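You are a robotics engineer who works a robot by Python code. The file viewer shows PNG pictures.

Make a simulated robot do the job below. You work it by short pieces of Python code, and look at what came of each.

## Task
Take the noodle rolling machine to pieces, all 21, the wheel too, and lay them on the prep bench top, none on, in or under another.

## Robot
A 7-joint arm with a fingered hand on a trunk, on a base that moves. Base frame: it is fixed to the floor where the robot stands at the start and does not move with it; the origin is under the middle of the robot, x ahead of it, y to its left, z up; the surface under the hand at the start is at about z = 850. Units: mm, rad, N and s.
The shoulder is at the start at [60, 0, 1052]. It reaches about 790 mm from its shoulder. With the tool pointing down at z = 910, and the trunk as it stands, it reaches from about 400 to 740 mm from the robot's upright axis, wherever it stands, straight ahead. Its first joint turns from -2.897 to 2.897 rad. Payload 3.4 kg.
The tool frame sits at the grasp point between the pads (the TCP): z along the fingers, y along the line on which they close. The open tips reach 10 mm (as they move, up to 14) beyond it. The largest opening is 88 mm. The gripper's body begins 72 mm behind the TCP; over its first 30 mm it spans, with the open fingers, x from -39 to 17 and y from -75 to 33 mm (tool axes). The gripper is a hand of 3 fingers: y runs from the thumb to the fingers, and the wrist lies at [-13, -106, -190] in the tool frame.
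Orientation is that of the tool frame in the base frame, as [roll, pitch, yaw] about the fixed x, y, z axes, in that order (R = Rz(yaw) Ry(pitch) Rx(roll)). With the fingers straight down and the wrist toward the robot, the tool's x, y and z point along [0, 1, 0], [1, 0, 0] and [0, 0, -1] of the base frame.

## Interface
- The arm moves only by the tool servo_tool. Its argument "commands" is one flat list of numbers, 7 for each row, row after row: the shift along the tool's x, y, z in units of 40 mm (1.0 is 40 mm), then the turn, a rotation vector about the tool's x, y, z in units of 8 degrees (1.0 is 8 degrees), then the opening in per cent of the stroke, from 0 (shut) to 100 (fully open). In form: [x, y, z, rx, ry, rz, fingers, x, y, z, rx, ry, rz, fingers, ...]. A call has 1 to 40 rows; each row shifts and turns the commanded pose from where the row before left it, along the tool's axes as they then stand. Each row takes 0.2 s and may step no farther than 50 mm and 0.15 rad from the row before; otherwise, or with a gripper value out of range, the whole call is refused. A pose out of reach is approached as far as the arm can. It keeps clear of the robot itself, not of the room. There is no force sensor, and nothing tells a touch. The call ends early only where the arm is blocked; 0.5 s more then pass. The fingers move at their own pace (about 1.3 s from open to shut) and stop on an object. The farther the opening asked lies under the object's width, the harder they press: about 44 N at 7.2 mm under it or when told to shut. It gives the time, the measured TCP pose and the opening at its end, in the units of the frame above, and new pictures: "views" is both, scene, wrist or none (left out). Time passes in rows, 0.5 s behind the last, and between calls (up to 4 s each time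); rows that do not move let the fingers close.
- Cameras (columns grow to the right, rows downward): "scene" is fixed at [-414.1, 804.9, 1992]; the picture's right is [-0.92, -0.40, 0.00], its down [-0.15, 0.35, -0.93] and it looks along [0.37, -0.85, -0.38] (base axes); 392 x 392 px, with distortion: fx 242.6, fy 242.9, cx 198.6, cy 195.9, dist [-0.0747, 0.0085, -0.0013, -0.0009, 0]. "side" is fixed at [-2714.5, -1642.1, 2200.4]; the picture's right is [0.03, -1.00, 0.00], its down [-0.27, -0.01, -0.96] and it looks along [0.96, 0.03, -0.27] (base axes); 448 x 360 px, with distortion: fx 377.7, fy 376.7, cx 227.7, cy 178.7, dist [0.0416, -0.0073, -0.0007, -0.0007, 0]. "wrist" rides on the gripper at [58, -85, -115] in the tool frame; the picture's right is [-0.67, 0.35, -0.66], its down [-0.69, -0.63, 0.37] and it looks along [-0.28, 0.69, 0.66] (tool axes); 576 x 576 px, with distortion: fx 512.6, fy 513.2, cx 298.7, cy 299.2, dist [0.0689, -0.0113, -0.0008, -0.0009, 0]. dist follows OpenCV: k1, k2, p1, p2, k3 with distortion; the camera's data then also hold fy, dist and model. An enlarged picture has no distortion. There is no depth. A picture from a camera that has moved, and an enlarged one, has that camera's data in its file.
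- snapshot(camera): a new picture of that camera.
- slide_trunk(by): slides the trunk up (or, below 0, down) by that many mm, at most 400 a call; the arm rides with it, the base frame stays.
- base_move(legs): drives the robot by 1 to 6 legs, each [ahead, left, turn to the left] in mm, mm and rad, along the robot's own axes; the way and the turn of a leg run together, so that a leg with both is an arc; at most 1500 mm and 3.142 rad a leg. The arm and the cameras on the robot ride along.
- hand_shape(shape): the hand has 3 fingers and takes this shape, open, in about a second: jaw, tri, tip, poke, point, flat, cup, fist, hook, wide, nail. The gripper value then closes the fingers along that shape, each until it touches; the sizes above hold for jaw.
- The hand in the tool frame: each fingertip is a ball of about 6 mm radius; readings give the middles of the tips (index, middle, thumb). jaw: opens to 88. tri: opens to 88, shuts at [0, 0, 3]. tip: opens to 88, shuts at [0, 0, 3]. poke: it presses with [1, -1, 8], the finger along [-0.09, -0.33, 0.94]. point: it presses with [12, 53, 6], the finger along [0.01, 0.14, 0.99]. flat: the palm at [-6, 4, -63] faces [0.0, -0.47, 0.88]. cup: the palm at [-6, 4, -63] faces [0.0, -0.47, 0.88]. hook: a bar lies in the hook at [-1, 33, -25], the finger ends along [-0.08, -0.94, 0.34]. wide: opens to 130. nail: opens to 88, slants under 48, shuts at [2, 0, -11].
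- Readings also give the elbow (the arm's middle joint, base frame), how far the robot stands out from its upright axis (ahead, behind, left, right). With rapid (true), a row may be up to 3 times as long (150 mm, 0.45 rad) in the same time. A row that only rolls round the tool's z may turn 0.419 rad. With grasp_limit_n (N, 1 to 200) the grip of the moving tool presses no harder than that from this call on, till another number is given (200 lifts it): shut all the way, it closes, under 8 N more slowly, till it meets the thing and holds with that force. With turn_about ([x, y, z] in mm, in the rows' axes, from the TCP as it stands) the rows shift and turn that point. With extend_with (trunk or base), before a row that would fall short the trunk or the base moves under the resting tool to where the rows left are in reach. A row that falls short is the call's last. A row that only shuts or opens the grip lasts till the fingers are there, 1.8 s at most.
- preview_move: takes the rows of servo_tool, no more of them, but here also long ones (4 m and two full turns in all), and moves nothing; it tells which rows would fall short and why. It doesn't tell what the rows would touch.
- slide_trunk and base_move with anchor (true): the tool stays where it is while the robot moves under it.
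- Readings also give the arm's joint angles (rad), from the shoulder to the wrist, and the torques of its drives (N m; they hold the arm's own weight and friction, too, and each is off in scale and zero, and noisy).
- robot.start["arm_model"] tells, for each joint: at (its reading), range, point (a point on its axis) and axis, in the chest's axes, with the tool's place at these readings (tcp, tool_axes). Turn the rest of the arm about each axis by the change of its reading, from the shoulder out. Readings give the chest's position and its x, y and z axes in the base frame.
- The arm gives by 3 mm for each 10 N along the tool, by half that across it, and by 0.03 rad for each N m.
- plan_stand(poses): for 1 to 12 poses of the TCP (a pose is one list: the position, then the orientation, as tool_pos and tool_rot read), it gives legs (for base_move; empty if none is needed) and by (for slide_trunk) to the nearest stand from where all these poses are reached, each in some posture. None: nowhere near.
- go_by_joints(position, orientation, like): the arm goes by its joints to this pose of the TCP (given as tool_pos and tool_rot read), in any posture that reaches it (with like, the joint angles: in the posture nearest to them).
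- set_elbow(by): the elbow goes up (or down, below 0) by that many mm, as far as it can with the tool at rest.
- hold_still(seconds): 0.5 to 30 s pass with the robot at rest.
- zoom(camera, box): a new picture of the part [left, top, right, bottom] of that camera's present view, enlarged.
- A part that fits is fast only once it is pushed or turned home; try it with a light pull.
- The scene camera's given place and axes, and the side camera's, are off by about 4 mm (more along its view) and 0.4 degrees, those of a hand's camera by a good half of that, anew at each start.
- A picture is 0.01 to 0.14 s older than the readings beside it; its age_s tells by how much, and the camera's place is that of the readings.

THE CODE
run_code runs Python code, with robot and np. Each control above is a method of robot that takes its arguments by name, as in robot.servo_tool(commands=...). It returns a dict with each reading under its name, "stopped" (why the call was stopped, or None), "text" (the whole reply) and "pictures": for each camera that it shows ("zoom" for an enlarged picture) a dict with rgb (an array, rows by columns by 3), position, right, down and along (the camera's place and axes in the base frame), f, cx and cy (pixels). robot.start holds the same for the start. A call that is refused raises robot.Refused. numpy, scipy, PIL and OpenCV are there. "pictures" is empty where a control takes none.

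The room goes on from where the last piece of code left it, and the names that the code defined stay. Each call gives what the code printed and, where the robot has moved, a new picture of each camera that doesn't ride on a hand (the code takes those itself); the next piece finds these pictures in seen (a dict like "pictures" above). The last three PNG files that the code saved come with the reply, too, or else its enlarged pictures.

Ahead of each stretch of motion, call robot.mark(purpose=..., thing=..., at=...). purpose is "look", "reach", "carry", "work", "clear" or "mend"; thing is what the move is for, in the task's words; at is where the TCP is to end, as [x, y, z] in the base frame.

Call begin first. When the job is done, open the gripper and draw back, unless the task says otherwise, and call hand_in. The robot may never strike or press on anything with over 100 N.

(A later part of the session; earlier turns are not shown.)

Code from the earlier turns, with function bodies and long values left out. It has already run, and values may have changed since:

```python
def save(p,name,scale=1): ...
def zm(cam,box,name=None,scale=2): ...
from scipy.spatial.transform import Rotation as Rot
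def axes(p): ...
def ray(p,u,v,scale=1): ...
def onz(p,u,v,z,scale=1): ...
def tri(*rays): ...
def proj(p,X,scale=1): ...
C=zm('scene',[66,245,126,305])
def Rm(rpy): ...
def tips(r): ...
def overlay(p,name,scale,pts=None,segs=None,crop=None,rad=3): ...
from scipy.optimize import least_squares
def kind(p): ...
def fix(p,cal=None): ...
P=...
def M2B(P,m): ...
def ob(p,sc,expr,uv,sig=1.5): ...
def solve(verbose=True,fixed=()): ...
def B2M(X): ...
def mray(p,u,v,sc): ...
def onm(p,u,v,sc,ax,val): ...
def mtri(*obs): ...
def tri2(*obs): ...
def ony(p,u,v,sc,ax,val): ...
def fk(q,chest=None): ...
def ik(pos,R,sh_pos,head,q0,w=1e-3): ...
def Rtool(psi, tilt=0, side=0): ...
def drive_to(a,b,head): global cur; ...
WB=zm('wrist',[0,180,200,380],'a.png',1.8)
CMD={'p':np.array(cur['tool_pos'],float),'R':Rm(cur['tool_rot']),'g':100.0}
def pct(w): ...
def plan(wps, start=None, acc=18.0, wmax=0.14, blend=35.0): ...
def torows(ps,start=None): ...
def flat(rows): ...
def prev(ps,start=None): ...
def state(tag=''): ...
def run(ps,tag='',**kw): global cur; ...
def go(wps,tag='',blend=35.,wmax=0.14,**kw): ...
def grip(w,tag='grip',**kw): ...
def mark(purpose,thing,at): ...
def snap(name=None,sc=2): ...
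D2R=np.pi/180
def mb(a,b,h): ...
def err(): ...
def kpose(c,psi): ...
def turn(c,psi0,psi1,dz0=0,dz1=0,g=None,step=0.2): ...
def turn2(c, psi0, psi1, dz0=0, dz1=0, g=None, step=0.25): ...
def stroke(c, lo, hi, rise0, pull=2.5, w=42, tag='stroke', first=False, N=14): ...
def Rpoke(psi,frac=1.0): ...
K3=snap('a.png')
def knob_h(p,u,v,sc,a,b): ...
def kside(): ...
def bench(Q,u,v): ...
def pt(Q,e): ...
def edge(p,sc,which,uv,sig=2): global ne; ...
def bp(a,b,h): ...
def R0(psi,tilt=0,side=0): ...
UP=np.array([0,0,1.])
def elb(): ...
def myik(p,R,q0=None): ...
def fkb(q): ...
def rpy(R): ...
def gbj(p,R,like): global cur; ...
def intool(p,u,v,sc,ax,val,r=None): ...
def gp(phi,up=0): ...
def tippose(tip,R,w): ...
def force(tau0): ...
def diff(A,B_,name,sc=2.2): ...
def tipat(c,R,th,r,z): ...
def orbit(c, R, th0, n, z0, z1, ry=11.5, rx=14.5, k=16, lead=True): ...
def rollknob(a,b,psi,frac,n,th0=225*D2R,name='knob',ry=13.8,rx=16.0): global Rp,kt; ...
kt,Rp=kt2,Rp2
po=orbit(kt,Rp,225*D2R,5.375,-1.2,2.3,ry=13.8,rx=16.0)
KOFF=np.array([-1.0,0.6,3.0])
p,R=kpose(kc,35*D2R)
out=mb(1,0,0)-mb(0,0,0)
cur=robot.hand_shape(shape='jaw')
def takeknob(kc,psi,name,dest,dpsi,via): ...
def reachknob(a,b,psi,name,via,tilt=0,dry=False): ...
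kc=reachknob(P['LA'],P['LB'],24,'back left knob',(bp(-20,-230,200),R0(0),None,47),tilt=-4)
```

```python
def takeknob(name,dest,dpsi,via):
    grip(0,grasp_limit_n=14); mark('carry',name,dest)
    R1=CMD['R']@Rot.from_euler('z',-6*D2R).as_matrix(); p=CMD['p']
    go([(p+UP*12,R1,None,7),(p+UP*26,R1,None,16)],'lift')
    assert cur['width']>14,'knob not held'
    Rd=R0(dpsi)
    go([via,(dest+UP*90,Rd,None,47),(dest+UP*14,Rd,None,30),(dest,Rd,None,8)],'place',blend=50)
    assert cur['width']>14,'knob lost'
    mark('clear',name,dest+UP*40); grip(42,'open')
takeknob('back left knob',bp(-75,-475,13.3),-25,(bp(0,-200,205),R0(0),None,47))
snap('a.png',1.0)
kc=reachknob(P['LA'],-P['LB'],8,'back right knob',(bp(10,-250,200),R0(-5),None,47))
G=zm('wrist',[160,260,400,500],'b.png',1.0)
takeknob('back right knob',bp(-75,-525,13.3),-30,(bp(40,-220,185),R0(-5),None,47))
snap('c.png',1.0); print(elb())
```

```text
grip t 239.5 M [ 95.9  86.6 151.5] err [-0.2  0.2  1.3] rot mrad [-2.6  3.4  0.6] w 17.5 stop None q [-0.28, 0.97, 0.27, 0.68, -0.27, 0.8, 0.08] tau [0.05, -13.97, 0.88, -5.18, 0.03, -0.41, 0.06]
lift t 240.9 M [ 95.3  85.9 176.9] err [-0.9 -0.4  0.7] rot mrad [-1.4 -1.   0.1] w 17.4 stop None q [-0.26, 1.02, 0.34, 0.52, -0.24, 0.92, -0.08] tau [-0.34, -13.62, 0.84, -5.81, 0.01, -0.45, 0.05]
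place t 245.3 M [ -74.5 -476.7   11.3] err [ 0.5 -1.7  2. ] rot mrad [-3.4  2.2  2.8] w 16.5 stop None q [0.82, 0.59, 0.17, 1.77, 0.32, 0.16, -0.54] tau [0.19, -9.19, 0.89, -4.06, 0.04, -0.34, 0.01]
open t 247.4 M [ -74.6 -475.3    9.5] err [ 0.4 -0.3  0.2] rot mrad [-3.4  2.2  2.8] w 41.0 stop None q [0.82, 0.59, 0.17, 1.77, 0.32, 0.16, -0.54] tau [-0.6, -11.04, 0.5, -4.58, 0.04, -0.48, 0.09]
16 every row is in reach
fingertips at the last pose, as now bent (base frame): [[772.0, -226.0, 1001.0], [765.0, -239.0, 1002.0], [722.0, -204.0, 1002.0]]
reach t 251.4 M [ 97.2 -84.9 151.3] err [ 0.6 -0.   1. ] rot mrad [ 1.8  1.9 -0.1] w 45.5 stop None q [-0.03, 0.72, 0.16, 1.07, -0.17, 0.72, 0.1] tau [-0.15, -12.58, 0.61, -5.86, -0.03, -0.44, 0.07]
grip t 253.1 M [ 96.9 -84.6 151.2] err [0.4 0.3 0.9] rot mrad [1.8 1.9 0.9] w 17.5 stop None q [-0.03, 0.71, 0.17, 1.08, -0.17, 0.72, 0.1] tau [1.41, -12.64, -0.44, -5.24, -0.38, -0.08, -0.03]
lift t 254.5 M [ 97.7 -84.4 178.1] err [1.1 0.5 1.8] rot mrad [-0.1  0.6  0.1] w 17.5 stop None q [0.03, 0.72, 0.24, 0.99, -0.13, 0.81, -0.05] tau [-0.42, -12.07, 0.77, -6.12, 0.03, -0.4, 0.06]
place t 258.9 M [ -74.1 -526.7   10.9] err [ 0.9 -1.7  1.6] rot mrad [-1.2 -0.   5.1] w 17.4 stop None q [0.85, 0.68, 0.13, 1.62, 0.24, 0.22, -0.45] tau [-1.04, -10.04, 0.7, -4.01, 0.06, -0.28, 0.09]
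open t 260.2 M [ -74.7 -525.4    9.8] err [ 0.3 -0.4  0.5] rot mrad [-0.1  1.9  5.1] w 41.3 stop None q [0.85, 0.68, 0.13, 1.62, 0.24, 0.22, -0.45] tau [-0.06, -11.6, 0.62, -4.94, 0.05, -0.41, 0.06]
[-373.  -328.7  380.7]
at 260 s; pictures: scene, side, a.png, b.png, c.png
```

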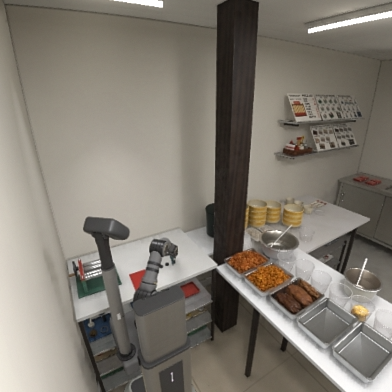

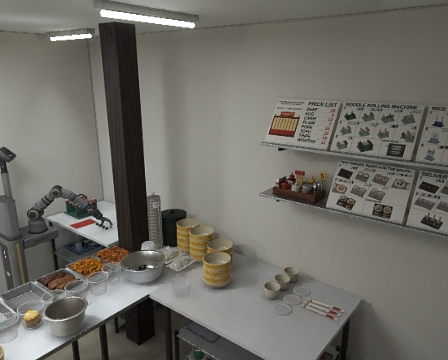

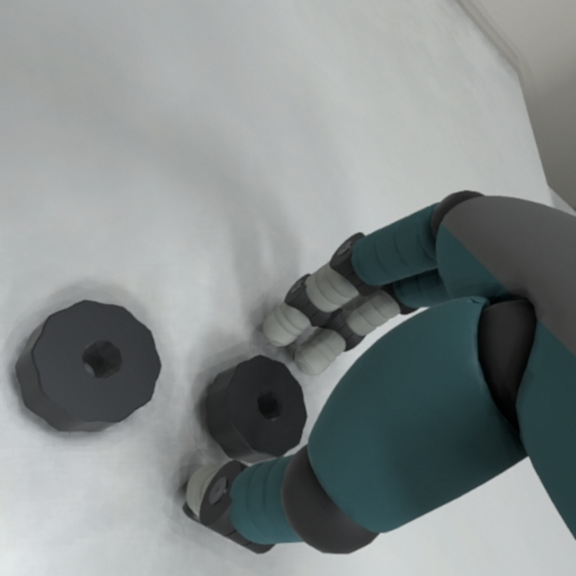

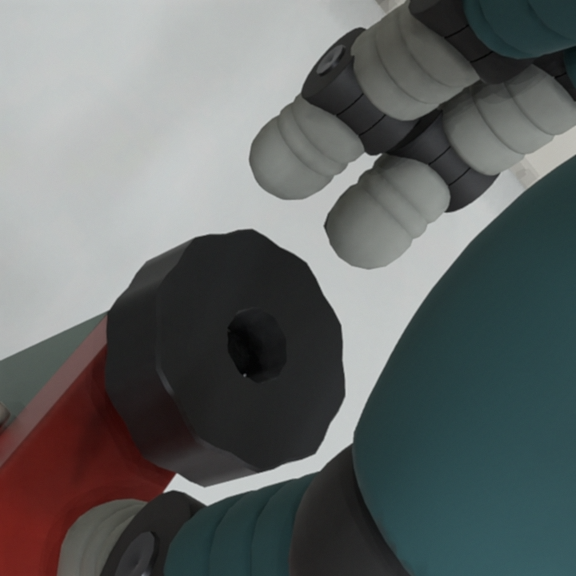

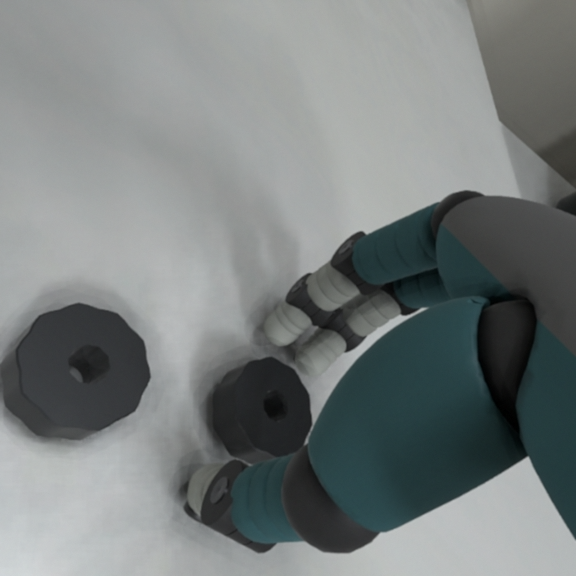

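```python
def reach(tg,R,w,name,vias,h1=45,up=50,v=9):
    ps=plan([(CMD['p']+UP*up,None,None,40)]+vias+[(tg+UP*h1,R,w,47),(tg+UP*12,R,w,20),(tg,R,w,v)],blend=50)
    t=prev(ps); print(len(ps),t.split('\n')[0])
    assert t.startswith('every'),t
    mark('reach',name,tg); run(ps,'reach')
tg=mb(-6,-P['LB'],130); R=Rtool(-90*D2R)
reach(tg,R,31,'right bar',[(bp(-45,-300,190),R0(-60),34,47)])
grip(0,grasp_limit_n=28); print(cur['fingertips'])
mark('carry','right bar',bp(-165,-637,9.8))
go([(tg+UP*34,None,None,7)],'lift'); print(cur['fingertips'])
snap('a.png',1.2); zm('side',[60,185,108,225],'b.png',2.2);
```

```text
17 every row is in reach
reach t 264.8 M [ -5.8 -85.2 131.2] err [0.2 0.6 1.2] rot mrad [1.6 0.  1.3] w 32.0 stop None q [-0.59, 0.9, -0.48, 0.88, -0.24, 1.6, 1.86] tau [0.0, -13.07, -2.05, -4.68, -0.53, -0.05, 0.04]
grip t 266.3 M [ -6.  -85.2 131. ] err [0.  0.6 1. ] rot mrad [1.6 2.  1.3] w 12.8 stop None q [-0.59, 0.9, -0.48, 0.88, -0.24, 1.6, 1.86] tau [0.09, -12.27, -1.97, -5.37, -0.53, 0.04, 0.09]
[[5.8, 11.1, 3.3], [-9.3, 11.8, 3.3], [-0.2, -12.5, 2.0]]
lift t 268.3 M [ -6.3 -84.9 164.6] err [-0.3  0.8  0.6] rot mrad [1.6 2.  1.3] w 11.0 stop None q [-0.57, 0.9, -0.48, 0.78, -0.25, 1.7, 1.82] tau [-0.55, -13.54, -2.02, -5.1, -0.71, -0.02, 0.12]
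[[5.8, 11.1, 3.3], [-9.9, 11.1, 2.4], [-0.2, -12.5, 2.0]]
at 268 s; pictures: scene, side, a.png, b.png
```

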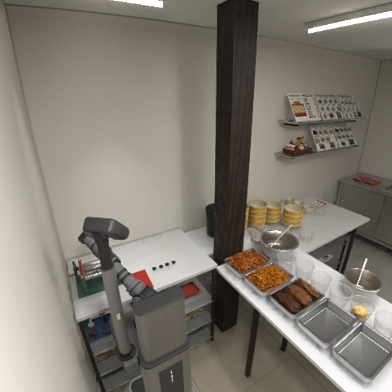

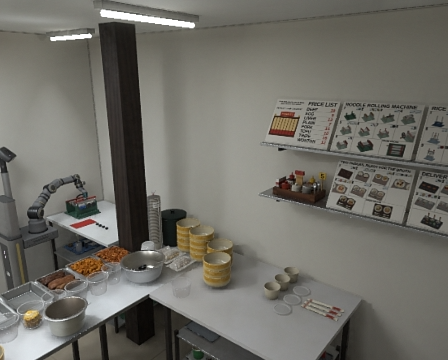

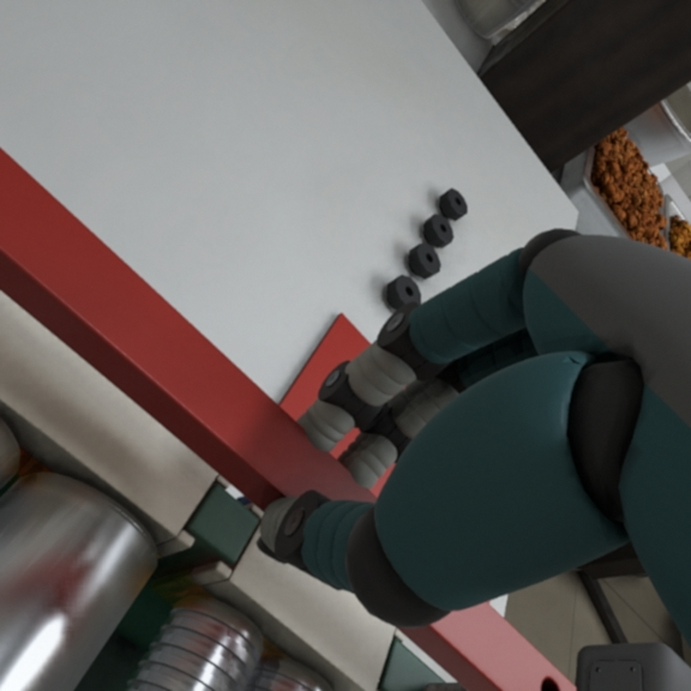

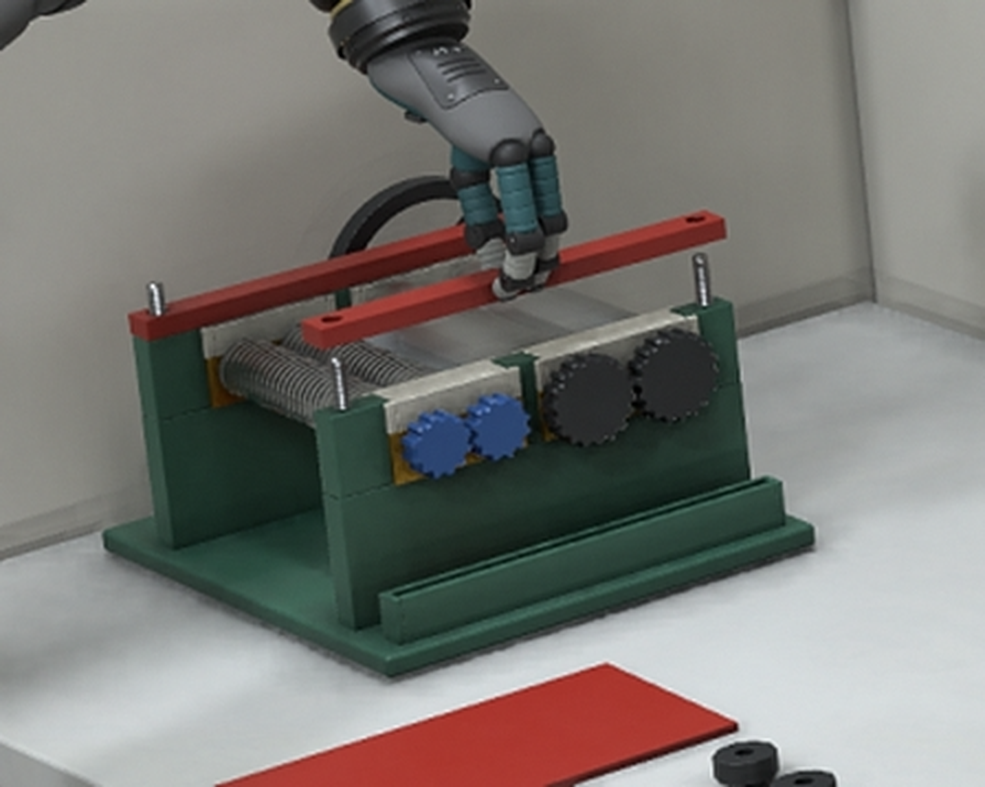

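```python
WD=snap('a.png',2); WE=zm('wrist',[0,330,246,576],'b.png',1.8)
SD=zm('side',[74,196,100,217],'c.png',2.4)
```

```text
at 268 s; pictures: a.png, b.png, c.png
```

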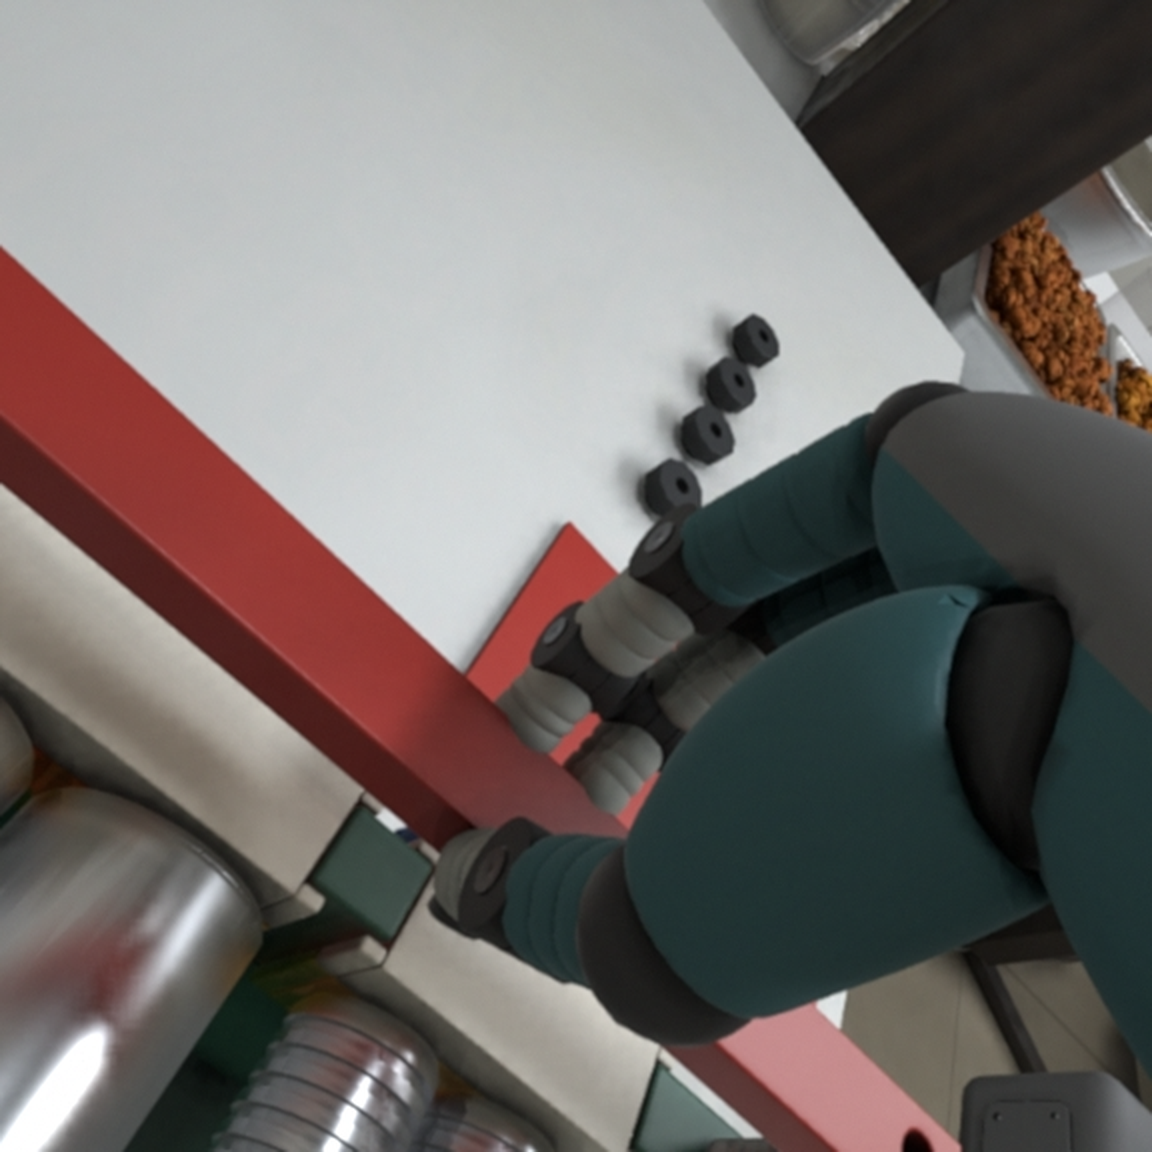

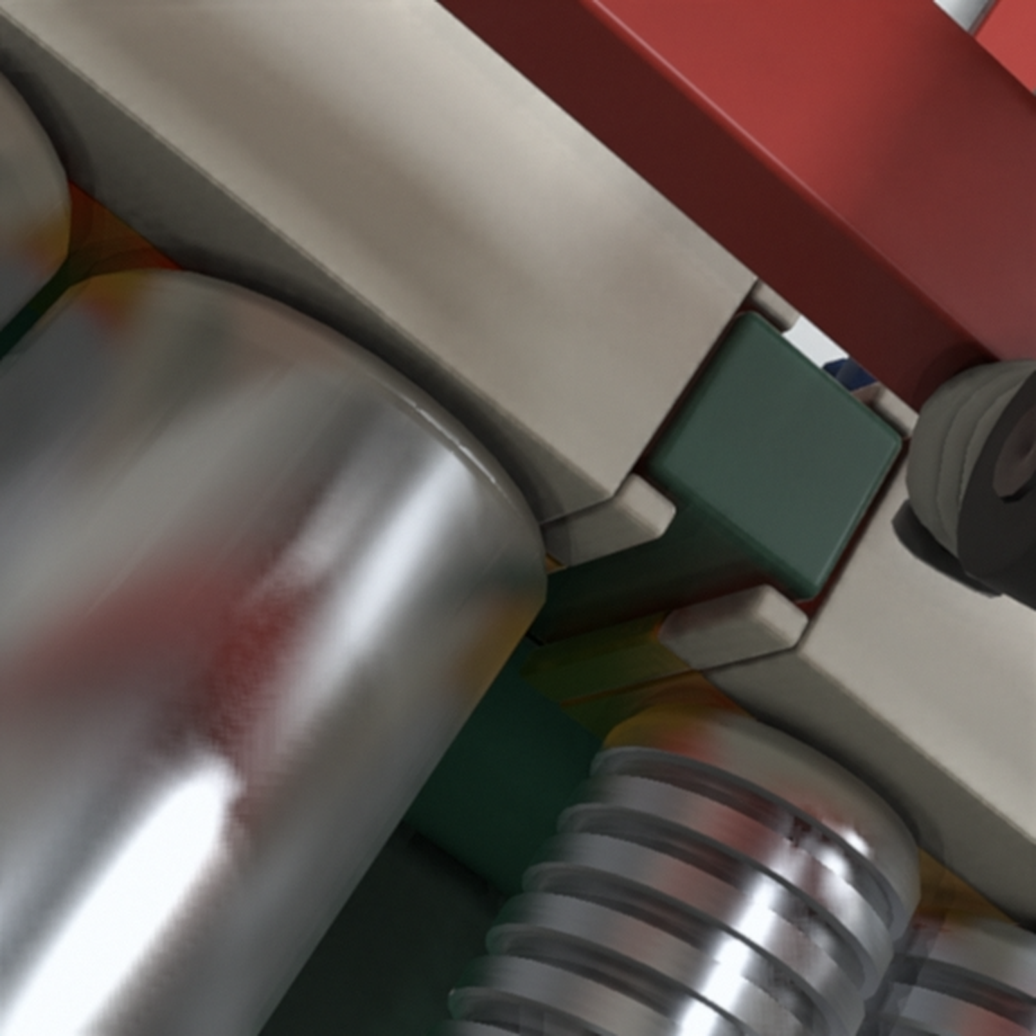

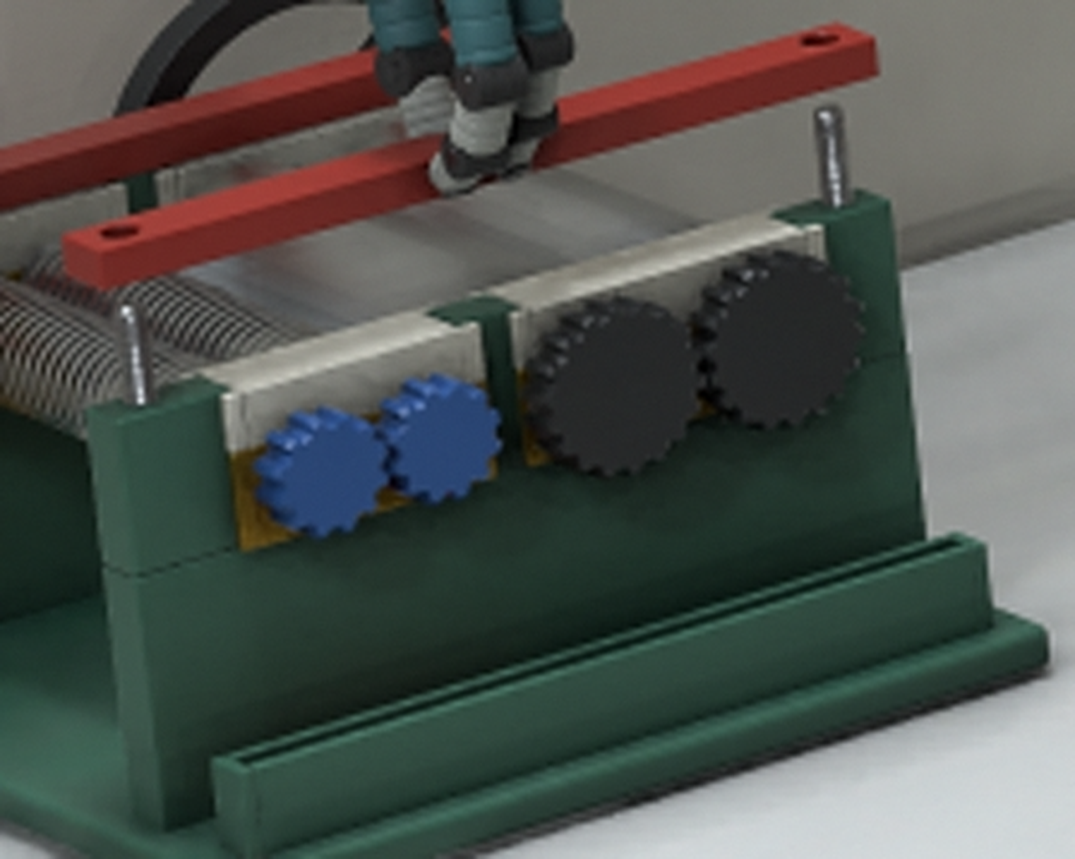

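```python
print('ref',onm(SD,890,198,2.4,1,-94.5),onm(SD,130,417,2.4,1,-94.5))
for nm,uv in [('blue1',(332,474)),('blue2',(447,443)),('blk1',(618,389)),('blk2',(786,343)),('blk1 top',(612,302)),('blk1 bot',(622,476)),('blk2 right',(867,330)),('blue top',(328,412)),('blue bot',(333,538))]:
    print(nm,onm(SD,*uv,2.4,1,-110))
for nm,uv in [('cap1 f top',(228,396)),('cap1 f bot',(233,453)),('brg f bot',(243,550)),('cap1 b top',(480,324)),('cap2 f top',(515,314)),('cap2 b top',(823,228))]:
    print(nm,onm(SD,*uv,2.4,1,-97.5))
for nm,uv in [('post',(648,466)),('post',(748,312)),('post',(900,436)),('post',(812,597)),('cap2 corner',(615,497)),('cap2 ear',(672,508)),('cap1 corner',(805,650)),('cap1 ear',(766,587)),('cap2 edge',(0,12))]:
    print(nm,onm(WE,*uv,1.8,2,120.2))
print(onm(WD,628,1150,2,2,120.2),onm(WD,660,1062,2,2,120.2))
def cylfit(obs,h=None):
    # silhouette rays of a cylinder along b: gives centre a,h and radius
    L=[mray(*o) for o in obs]
    def f(x):
        r=[]
        for o,d in L:
            dd=d[[0,2]]/np.linalg.norm(d[[0,2]]); v=np.array([x[0],x[1] if h is None else h])-o[[0,2]]; r.append(abs(v[0]*dd[1]-v[1]*dd[0])-x[2])
        return r
    return f
for nm,obs,x0 in [('smooth1',[(WE,260,1036,1.8),(WE,500,670,1.8),(WE,0,352,1.8),(WB,322,418,1.8),(WB,20,125,1.8),(WB,0,575,1.8)],[16,96,22]),('smooth2',[(WB,525,250,1.8),(WB,280,8,1.8),(K3,565,598,2),(K3,300,305,2),(C,290,303,2.5),(C,635,205,2.5)],[62,96,22])]:
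    for h in (94,96,98):
        s=least_squares(cylfit(obs,h),x0); print(nm,h,s.x,s.fun)
```

```text
ref [106.7 -94.5 121.1] [-104.6  -94.5  120.3]
blue1 [ -61.9 -110.    96.7]
blue2 [ -30.5 -110.    96.1]
blk1 [  17.1 -110.    97.2]
blk2 [  64.5 -110.    96.5]
blk1 top [  18.  -110.   120.4]
blk1 bot [  15.6 -110.    74.1]
blk2 right [  87.4 -110.    93.7]
blue top [ -61.1 -110.   113. ]
blue bot [ -63.5 -110.    80.1]
cap1 f top [-80.1 -97.5 119.7]
cap1 f bot [-80.5 -97.5 104.7]
brg f bot [-80.8 -97.5  78.9]
cap1 b top [-11.4 -97.5 119.7]
cap2 f top [ -1.7 -97.5 119.8]
cap2 b top [ 85.3 -97.5 119.3]
post [  0.7 -77.7 120.2]
post [  0.8 -93.1 120.2]
post [-16.4 -93.6 120.2]
post [-16.7 -77.9 120.2]
cap2 corner [  1.6 -74.2 120.2]
cap2 ear [ -2.8 -76.4 120.2]
cap1 corner [-18.4 -74.2 120.2]
cap1 ear [-12.9 -76.2 120.2]
cap2 edge [ 57.4 -73.7 120.2]
[-79.2 -76.4 120.2] [-80.1 -93.8 120.2]
smooth1 94 [18.3 96.  23. ] [ 0.8  0.6 -1.   0.   1.1 -1.6]
smooth1 96 [18.  96.2 22.6] [ 0.3  0.2 -0.2 -0.4  0.6 -0.5]
smooth1 98 [17.7 96.  22.2] [-0.1 -0.3  0.6 -0.9  0.2  0.5]
smooth2 94 [ 62.1 -20.3  25. ] [-0.1  0.1 -0.3  0.3  0.8 -0.7]
smooth2 96 [ 63.8 -20.4  22.5] [-0.1  0.1 -0.3  0.3  0.7 -0.8]
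smooth2 98 [ 65.5 -20.3  19.9] [-0.   0.1 -0.2  0.3  0.7 -0.8]
at 268 s; pictures: none, as the robot has not moved
```

```python
def place(dest,Rd,name,vias,w,h1=80,v=8,vmax=47):
    ps=plan(vias+[(dest+UP*h1,Rd,None,vmax),(dest+UP*14,Rd,None,28),(dest,Rd,None,v)],blend=50)
    t=prev(ps); print(len(ps),t.split('\n')[0]); assert t.startswith('every'),t
    mark('carry',name,dest); run(ps,'place'); print(cur['fingertips'])
    if w is not None: mark('clear',name,dest+UP*50); grip(w,'open')
place(bp(-165,-640,9.5),R0(0),'right bar',[(CMD['p']+UP*14,None,None,25),(bp(-40,-250,185),R0(-75),None,47)],28)
snap('a.png',1.0)
tg=mb(-8,P['LB'],130); R=Rtool(90*D2R)
reach(tg,R,30,'left bar',[(bp(-110,-300,200),R0(45),30,47)])
K=snap(); overlay(fix(K),'b.png',1.5,tips(cur),[[mb(-60,P['LB']+P['wb'],P['hb1']),mb(100,P['LB']+P['wb'],P['hb1'])]]); KL=K
CL=zm('scene',[66,250,102,286],'c.png',2.4); print(elb(),cur['fingertips'])
```

```text
20 every row is in reach
place t 272.7 M [-163.9 -640.4    6.1] err [ 1.1 -0.4  0.6] rot mrad [-1.  -5.6 -3.5] w 10.9 stop None q [1.13, 0.96, -0.0, 1.14, 0.78, 0.88, -1.55] tau [0.3, -12.75, 0.65, -4.71, 0.35, -0.12, 0.01]
[[5.8, 11.1, 3.3], [-9.9, 11.1, 2.4], [-0.2, -12.5, 2.0]]
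open t 274.6 M [-166.3 -641.7    5.8] err [-1.3 -1.7  0.3] rot mrad [-1.  -5.6 -3.5] w 23.9 stop None q [1.13, 0.96, -0.0, 1.13, 0.78, 0.88, -1.56] tau [-0.18, -12.84, 0.32, -4.9, 0.27, 0.02, 0.05]
23 every row is in reach
reach t 279.9 M [ -8.4  84.8 129. ] err [-0.4 -0.9 -1. ] rot mrad [-5.6  1.   2.7] w 28.1 stop None q [-0.09, 0.95, 0.48, 0.8, 0.23, 1.21, -1.26] tau [0.2, -13.42, 2.07, -5.11, 0.48, -0.21, 0.04]
[-282.8 -149.1  324.5] [[4.2, 19.6, 4.3], [-9.2, 20.8, 2.0], [-0.2, -22.4, 3.3]]
at 280 s; pictures: scene, side, a.png, b.png, c.png
```

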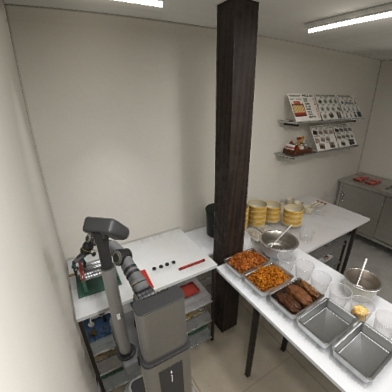

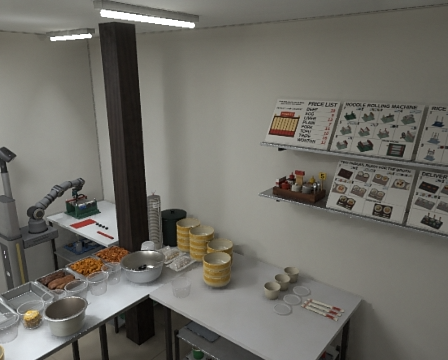

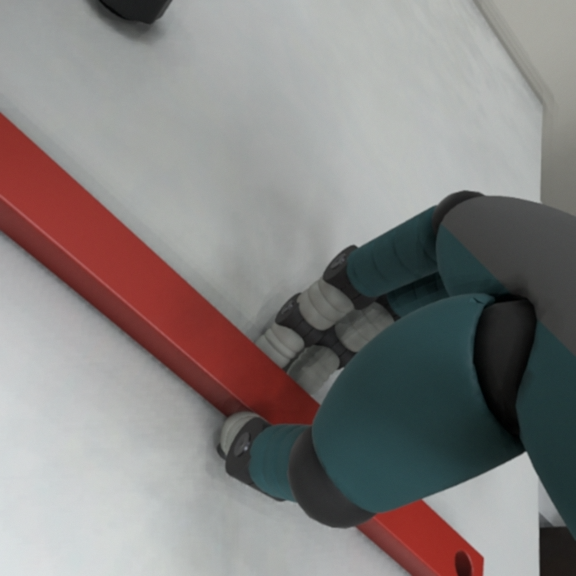

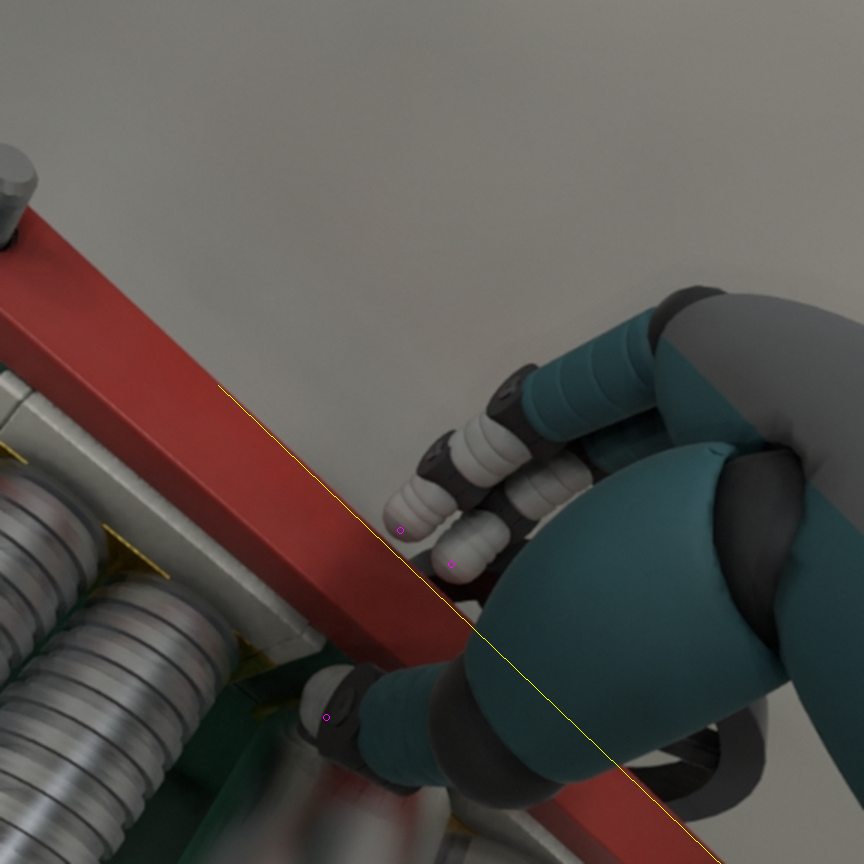

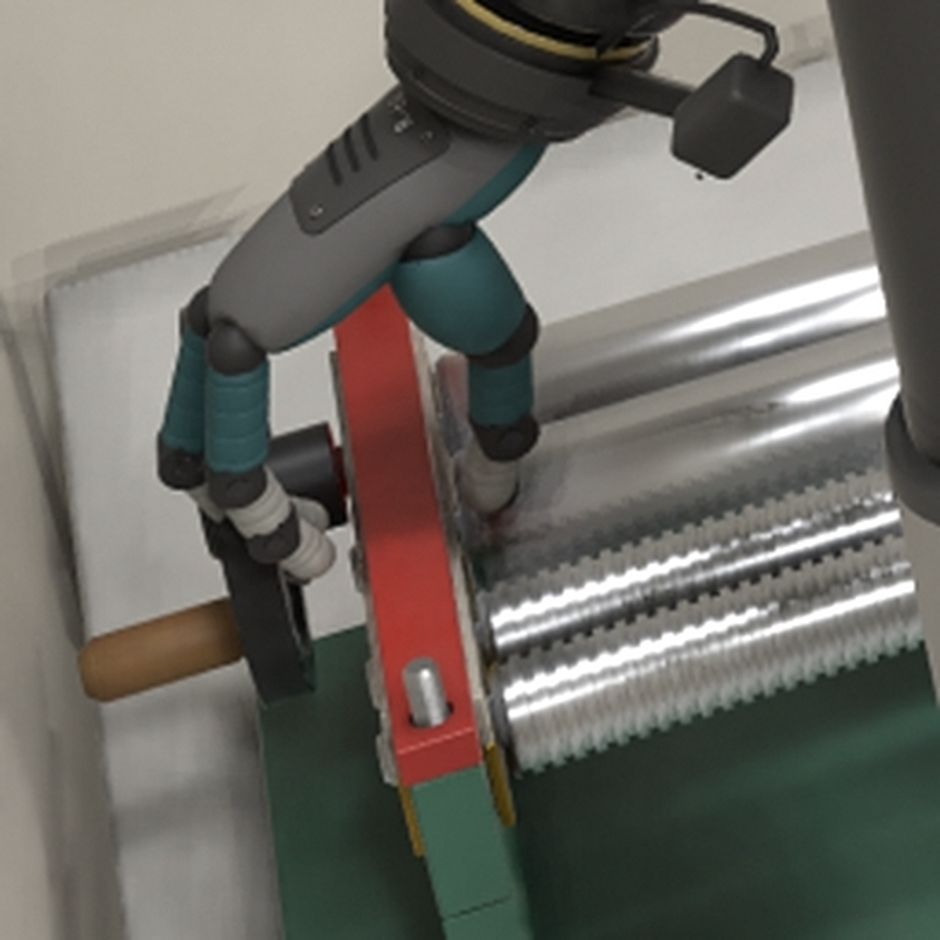

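```python
grip(0,grasp_limit_n=28); print(cur['fingertips'])
dest=bp(-215,-628,9.5); mark('carry','left bar',dest)
go([(tg+UP*34,None,None,7)],'lift'); print(cur['fingertips'])
zm('side',[60,185,108,225],'b.png',1.8)
assert cur['width']>8
place(dest,R0(0),'left bar',[(CMD['p']+UP*16,None,None,25),(bp(-70,-130,195),R0(75),None,47),(bp(-160,-400,170),R0(30),None,47)],30)
snap('a.png',1.0); zm('scene',[120,235,220,335],'c.png',2.2);
```

```text
grip t 281.1 M [ -8.6  84.7 129.4] err [-0.6 -1.1 -0.6] rot mrad [-5.6  1.   2.7] w 9.8 stop None q [-0.09, 0.95, 0.48, 0.81, 0.23, 1.2, -1.26] tau [0.25, -12.79, 1.7, -5.42, 0.27, -0.07, 0.04]
[[2.7, 10.0, 4.1], [-8.9, 10.9, 2.2], [-1.3, -13.8, 3.4]]
lift t 282.8 M [ -6.7  85.4 164.7] err [ 1.3 -0.4  0.7] rot mrad [-5.6 -1.  -0.3] w 7.4 stop None q [-0.12, 0.95, 0.47, 0.68, 0.22, 1.31, -1.22] tau [-0.46, -13.8, 1.85, -5.78, 0.51, -0.12, 0.09]
[[6.3, 9.1, 3.2], [-8.4, 10.7, 2.9], [-0.1, -13.7, 3.1]]
Traceback (most recent call last):
  File "code59", line 6, in <module>
    assert cur['width']>8
           ^^^^^^^^^^^^^^
AssertionError
at 283 s; pictures: scene, side, b.png
```

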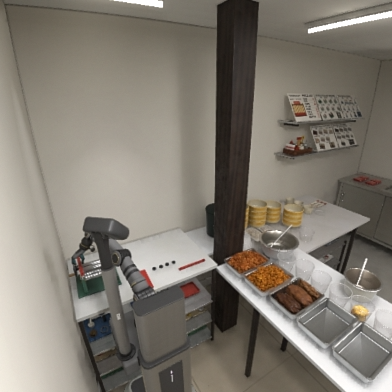

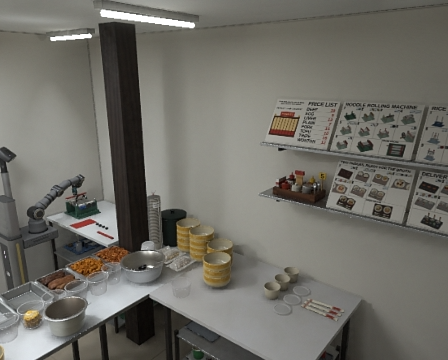

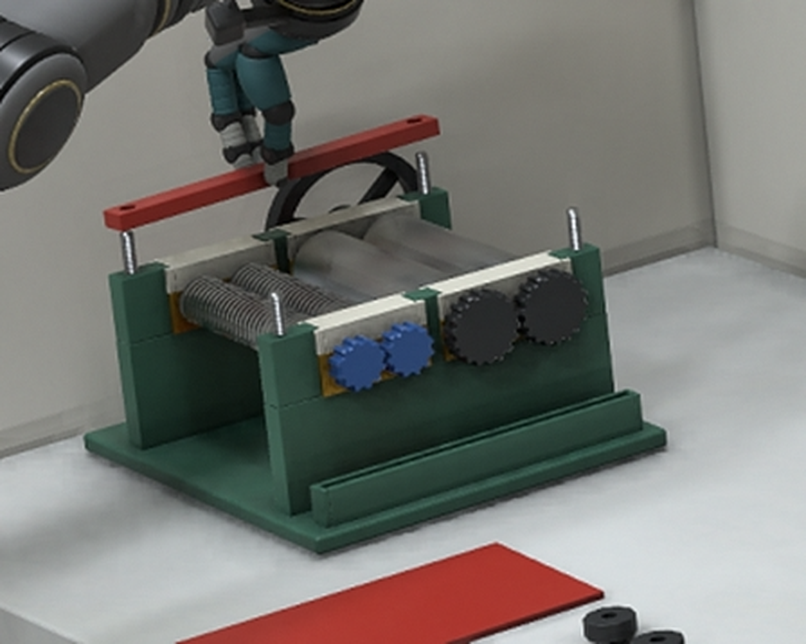

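```python
def gap(): t=np.array(cur['fingertips']); return (t[0,1]+t[1,1])/2-t[2,1]
place(dest,R0(0),'left bar',[(CMD['p']+UP*16,None,None,25),(bp(-70,-130,195),R0(75),None,47),(bp(-160,-400,170),R0(30),None,47)],30)
snap('a.png',1.0); zm('scene',[120,235,220,335],'c.png',2.2);
```

```text
23 every row is in reach
place t 287.9 M [-216.2 -631.2    5.8] err [-1.2 -3.2  0.3] rot mrad [1.  2.6 4.5] w 6.9 stop None q [1.21, 0.83, -0.0, 1.36, 0.82, 0.87, -1.7] tau [0.31, -11.11, 0.26, -4.76, 0.21, -0.07, 0.0]
[[6.3, 9.1, 3.2], [-9.1, 11.4, 3.2], [-0.1, -13.7, 3.1]]
open t 290.6 M [-215.9 -629.4    7.2] err [-0.9 -1.4  1.7] rot mrad [ 1.  -0.6  3.5] w 30.0 stop None q [1.21, 0.83, 0.0, 1.36, 0.82, 0.86, -1.71] tau [-0.37, -10.62, 0.44, -3.26, 0.04, 0.08, 0.01]
at 291 s; pictures: scene, side, a.png, c.png
```

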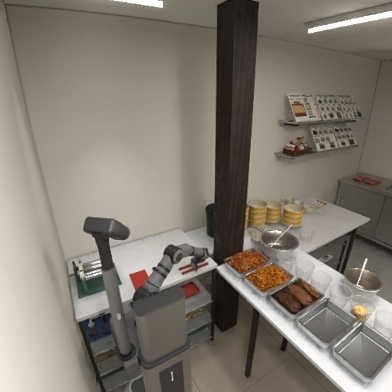

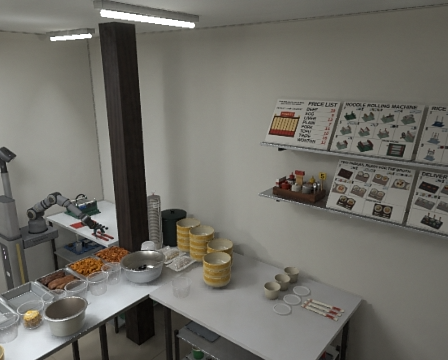

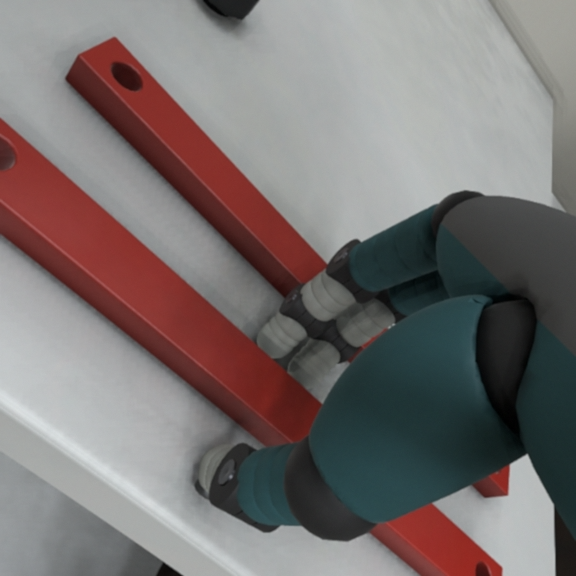

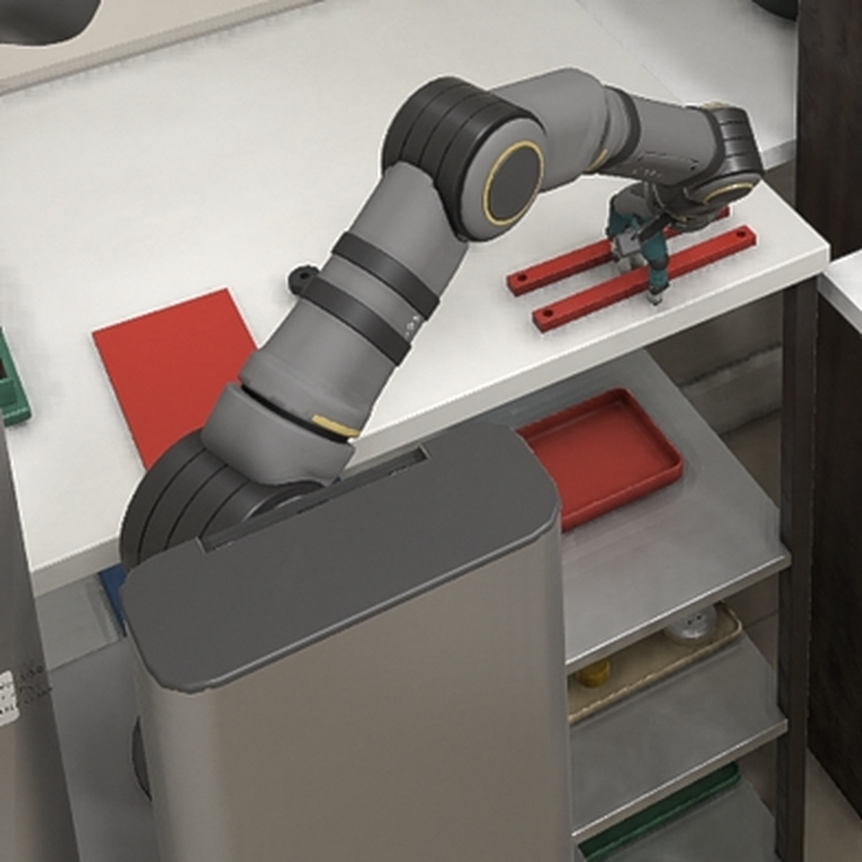

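```python
CAPB=85.8
tg=mb(-47.5,-CAPB,119.6); R=Rtool(90*D2R)
reach(tg,R,35,'front right cap',[(bp(-140,-330,180),R0(55),35,47)],h1=50,v=7)
print(cur['fingertips']); snap('a.png',1.2)
grip(0,grasp_limit_n=15); print(cur['fingertips'])
dest=bp(-205,-163,15); mark('carry','front right cap',dest)
go([(tg+UP*24,None,None,7)],'lift'); print(cur['fingertips'],gap())
snap('b.png',1.2); zm('side',[68,192,98,216],'c.png',2.2);
```

```text
20 every row is in reach
reach t 295.1 M [-48.6 -85.2 121.1] err [-1.1  0.6  1.5] rot mrad [0.6 2.  3.7] w 33.8 stop None q [0.37, 0.63, 0.48, 1.38, 0.4, 1.18, -1.67] tau [0.54, -9.63, 1.25, -3.66, -0.08, 0.03, 0.03]
[[5.1, 22.8, 3.6], [-9.5, 23.8, 2.8], [-0.4, -24.2, 2.7]]
grip t 296.9 M [-48.2 -86.3 119.2] err [-0.7 -0.5 -0.4] rot mrad [-1.6  4.   3.7] w 17.5 stop None q [0.37, 0.63, 0.48, 1.38, 0.4, 1.18, -1.66] tau [0.6, -9.91, 1.34, -5.46, 0.18, -0.01, 0.01]
[[4.5, 14.3, 4.0], [-9.6, 15.0, 2.6], [0.2, -15.7, 2.2]]
lift t 298.2 M [-48.3 -86.6 142.5] err [-0.8 -0.8 -1.1] rot mrad [-0.6  2.   3.7] w 17.5 stop None q [0.36, 0.61, 0.48, 1.34, 0.4, 1.24, -1.63] tau [-0.1, -10.98, 1.81, -5.5, 0.45, 0.08, 0.09]
[[4.1, 14.0, 4.2], [-9.6, 15.0, 2.6], [0.2, -15.7, 2.2]] 30.2
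at 298 s; pictures: scene, side, a.png, b.png, c.png
```

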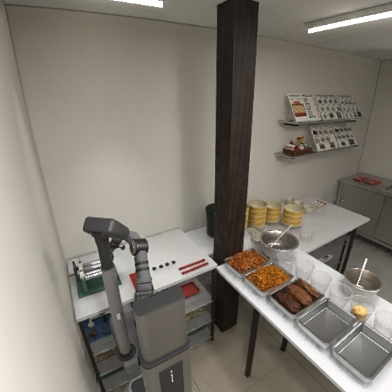

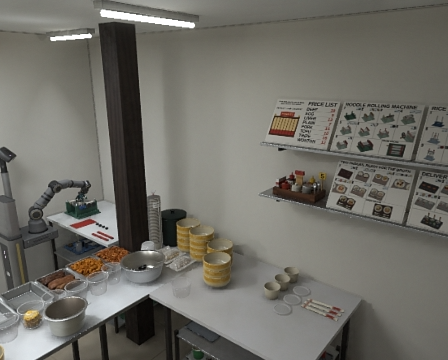

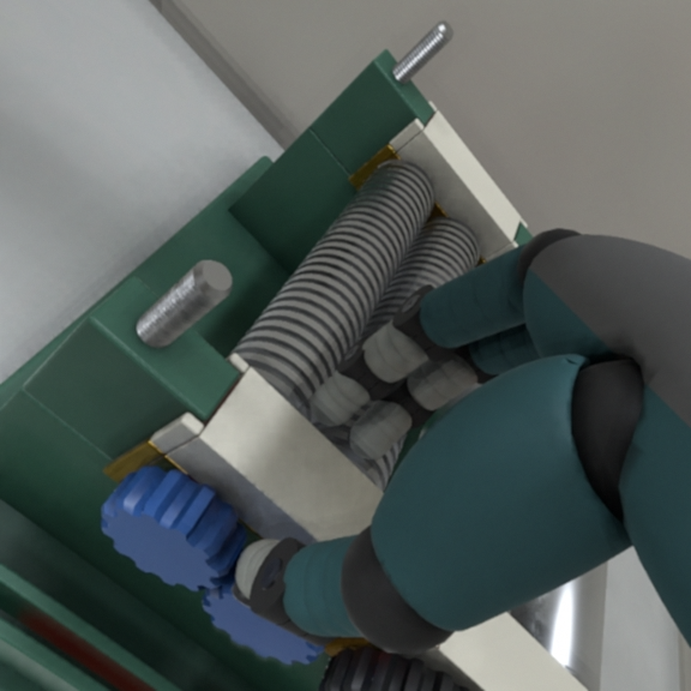

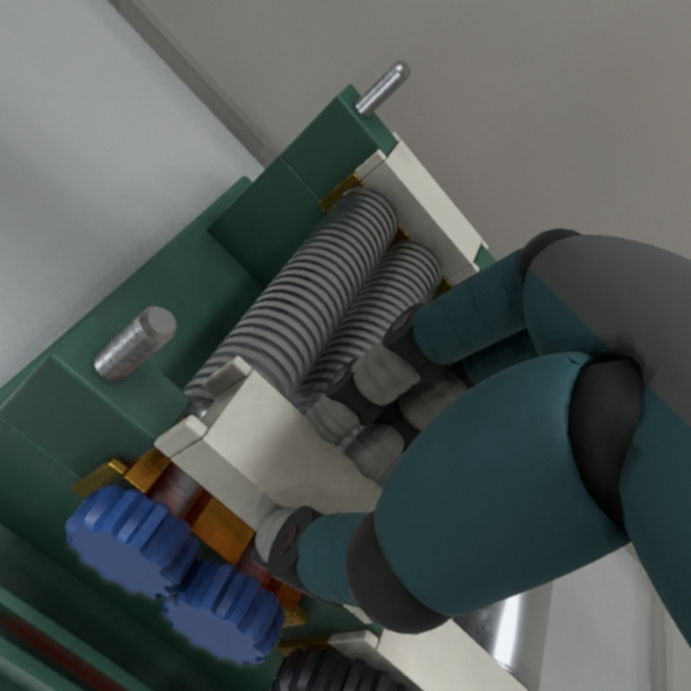

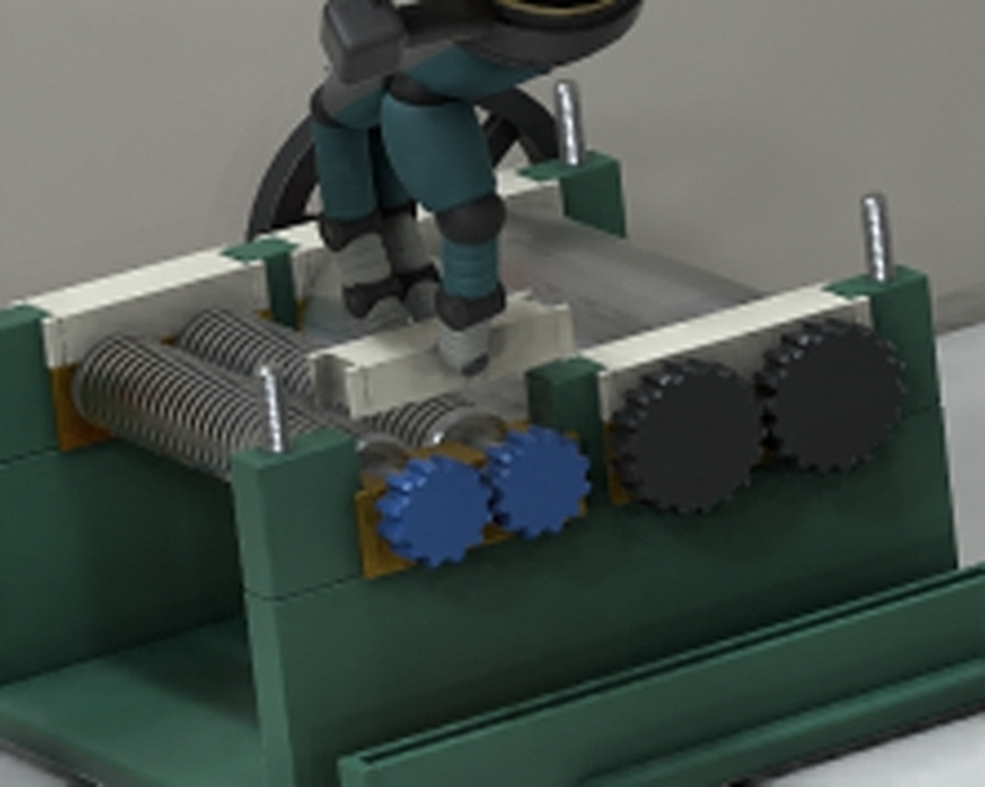

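```python
R90=Rtool(90*D2R)
place(dest,R90,'front right cap',[(mb(-50,-105,172),None,None,30),(mb(-150,-160,165),None,None,45)],35)
snap('a.png',1.0)
tg=mb(-47.5,CAPB,118.6)
reach(tg,R90,35,'front left cap',[(mb(-195,-120,150),None,None,47),(mb(-130,30,200),None,None,47)],h1=55,v=7)
grip(0,grasp_limit_n=15); print(cur['fingertips'])
dest=bp(-205,-108,13.8); mark('carry','front left cap',dest)
go([(tg+UP*24,None,None,7)],'lift'); print(cur['fingertips'],gap())
snap('b.png',1.0); CL=zm('scene',[66,250,102,286],'c.png',2.4)
```

```text
12 every row is in reach
place t 301.1 M [-205.8 -164.1   11.1] err [-0.8 -1.1  0.1] rot mrad [0.6 1.  3.7] w 16.5 stop None q [0.69, 0.36, 0.44, 2.19, 0.63, 0.9, -2.27] tau [0.44, -6.52, 0.69, -3.11, 0.14, 0.1, 0.02]
[[6.4, 12.9, 4.3], [-9.1, 15.1, 2.8], [0.2, -15.7, 2.2]]
open t 302.5 M [-206.  -164.4   10.7] err [-1.  -1.4 -0.3] rot mrad [0.6 1.  3.7] w 34.8 stop None q [0.69, 0.36, 0.44, 2.2, 0.63, 0.89, -2.27] tau [-0.08, -6.91, 0.9, -3.67, 0.24, 0.25, 0.09]
15 every row is in reach
reach t 305.9 M [-47.4  85.2 117.7] err [ 0.1 -0.6 -0.9] rot mrad [-2.6  1.  -1.3] w 35.2 stop None q [0.02, 0.78, 0.57, 1.18, 0.24, 1.02, -1.29] tau [0.22, -12.14, 2.42, -4.79, 0.37, -0.23, 0.01]
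grip t 307.4 M [-47.3  84.8 117.4] err [ 0.2 -1.  -1.2] rot mrad [-3.6  2.   1.7] w 19.5 stop None q [0.02, 0.78, 0.57, 1.18, 0.24, 1.02, -1.29] tau [-0.47, -11.69, 2.72, -5.37, 0.55, -0.26, 0.07]
[[4.6, 15.5, 3.1], [-9.7, 15.4, 2.7], [0.4, -16.9, 1.7]]
lift t 308.9 M [-47.4  85.7 140.9] err [ 0.1 -0.1 -1.7] rot mrad [-5.6  1.   0.7] w 18.9 stop None q [0.01, 0.76, 0.57, 1.13, 0.24, 1.08, -1.26] tau [0.38, -11.94, 2.44, -5.04, 0.47, -0.16, 0.11]
[[4.6, 15.5, 3.1], [-8.5, 14.4, 3.7], [1.8, -15.2, 1.9]] 30.15
at 309 s; pictures: scene, side, a.png, b.png, c.png
```

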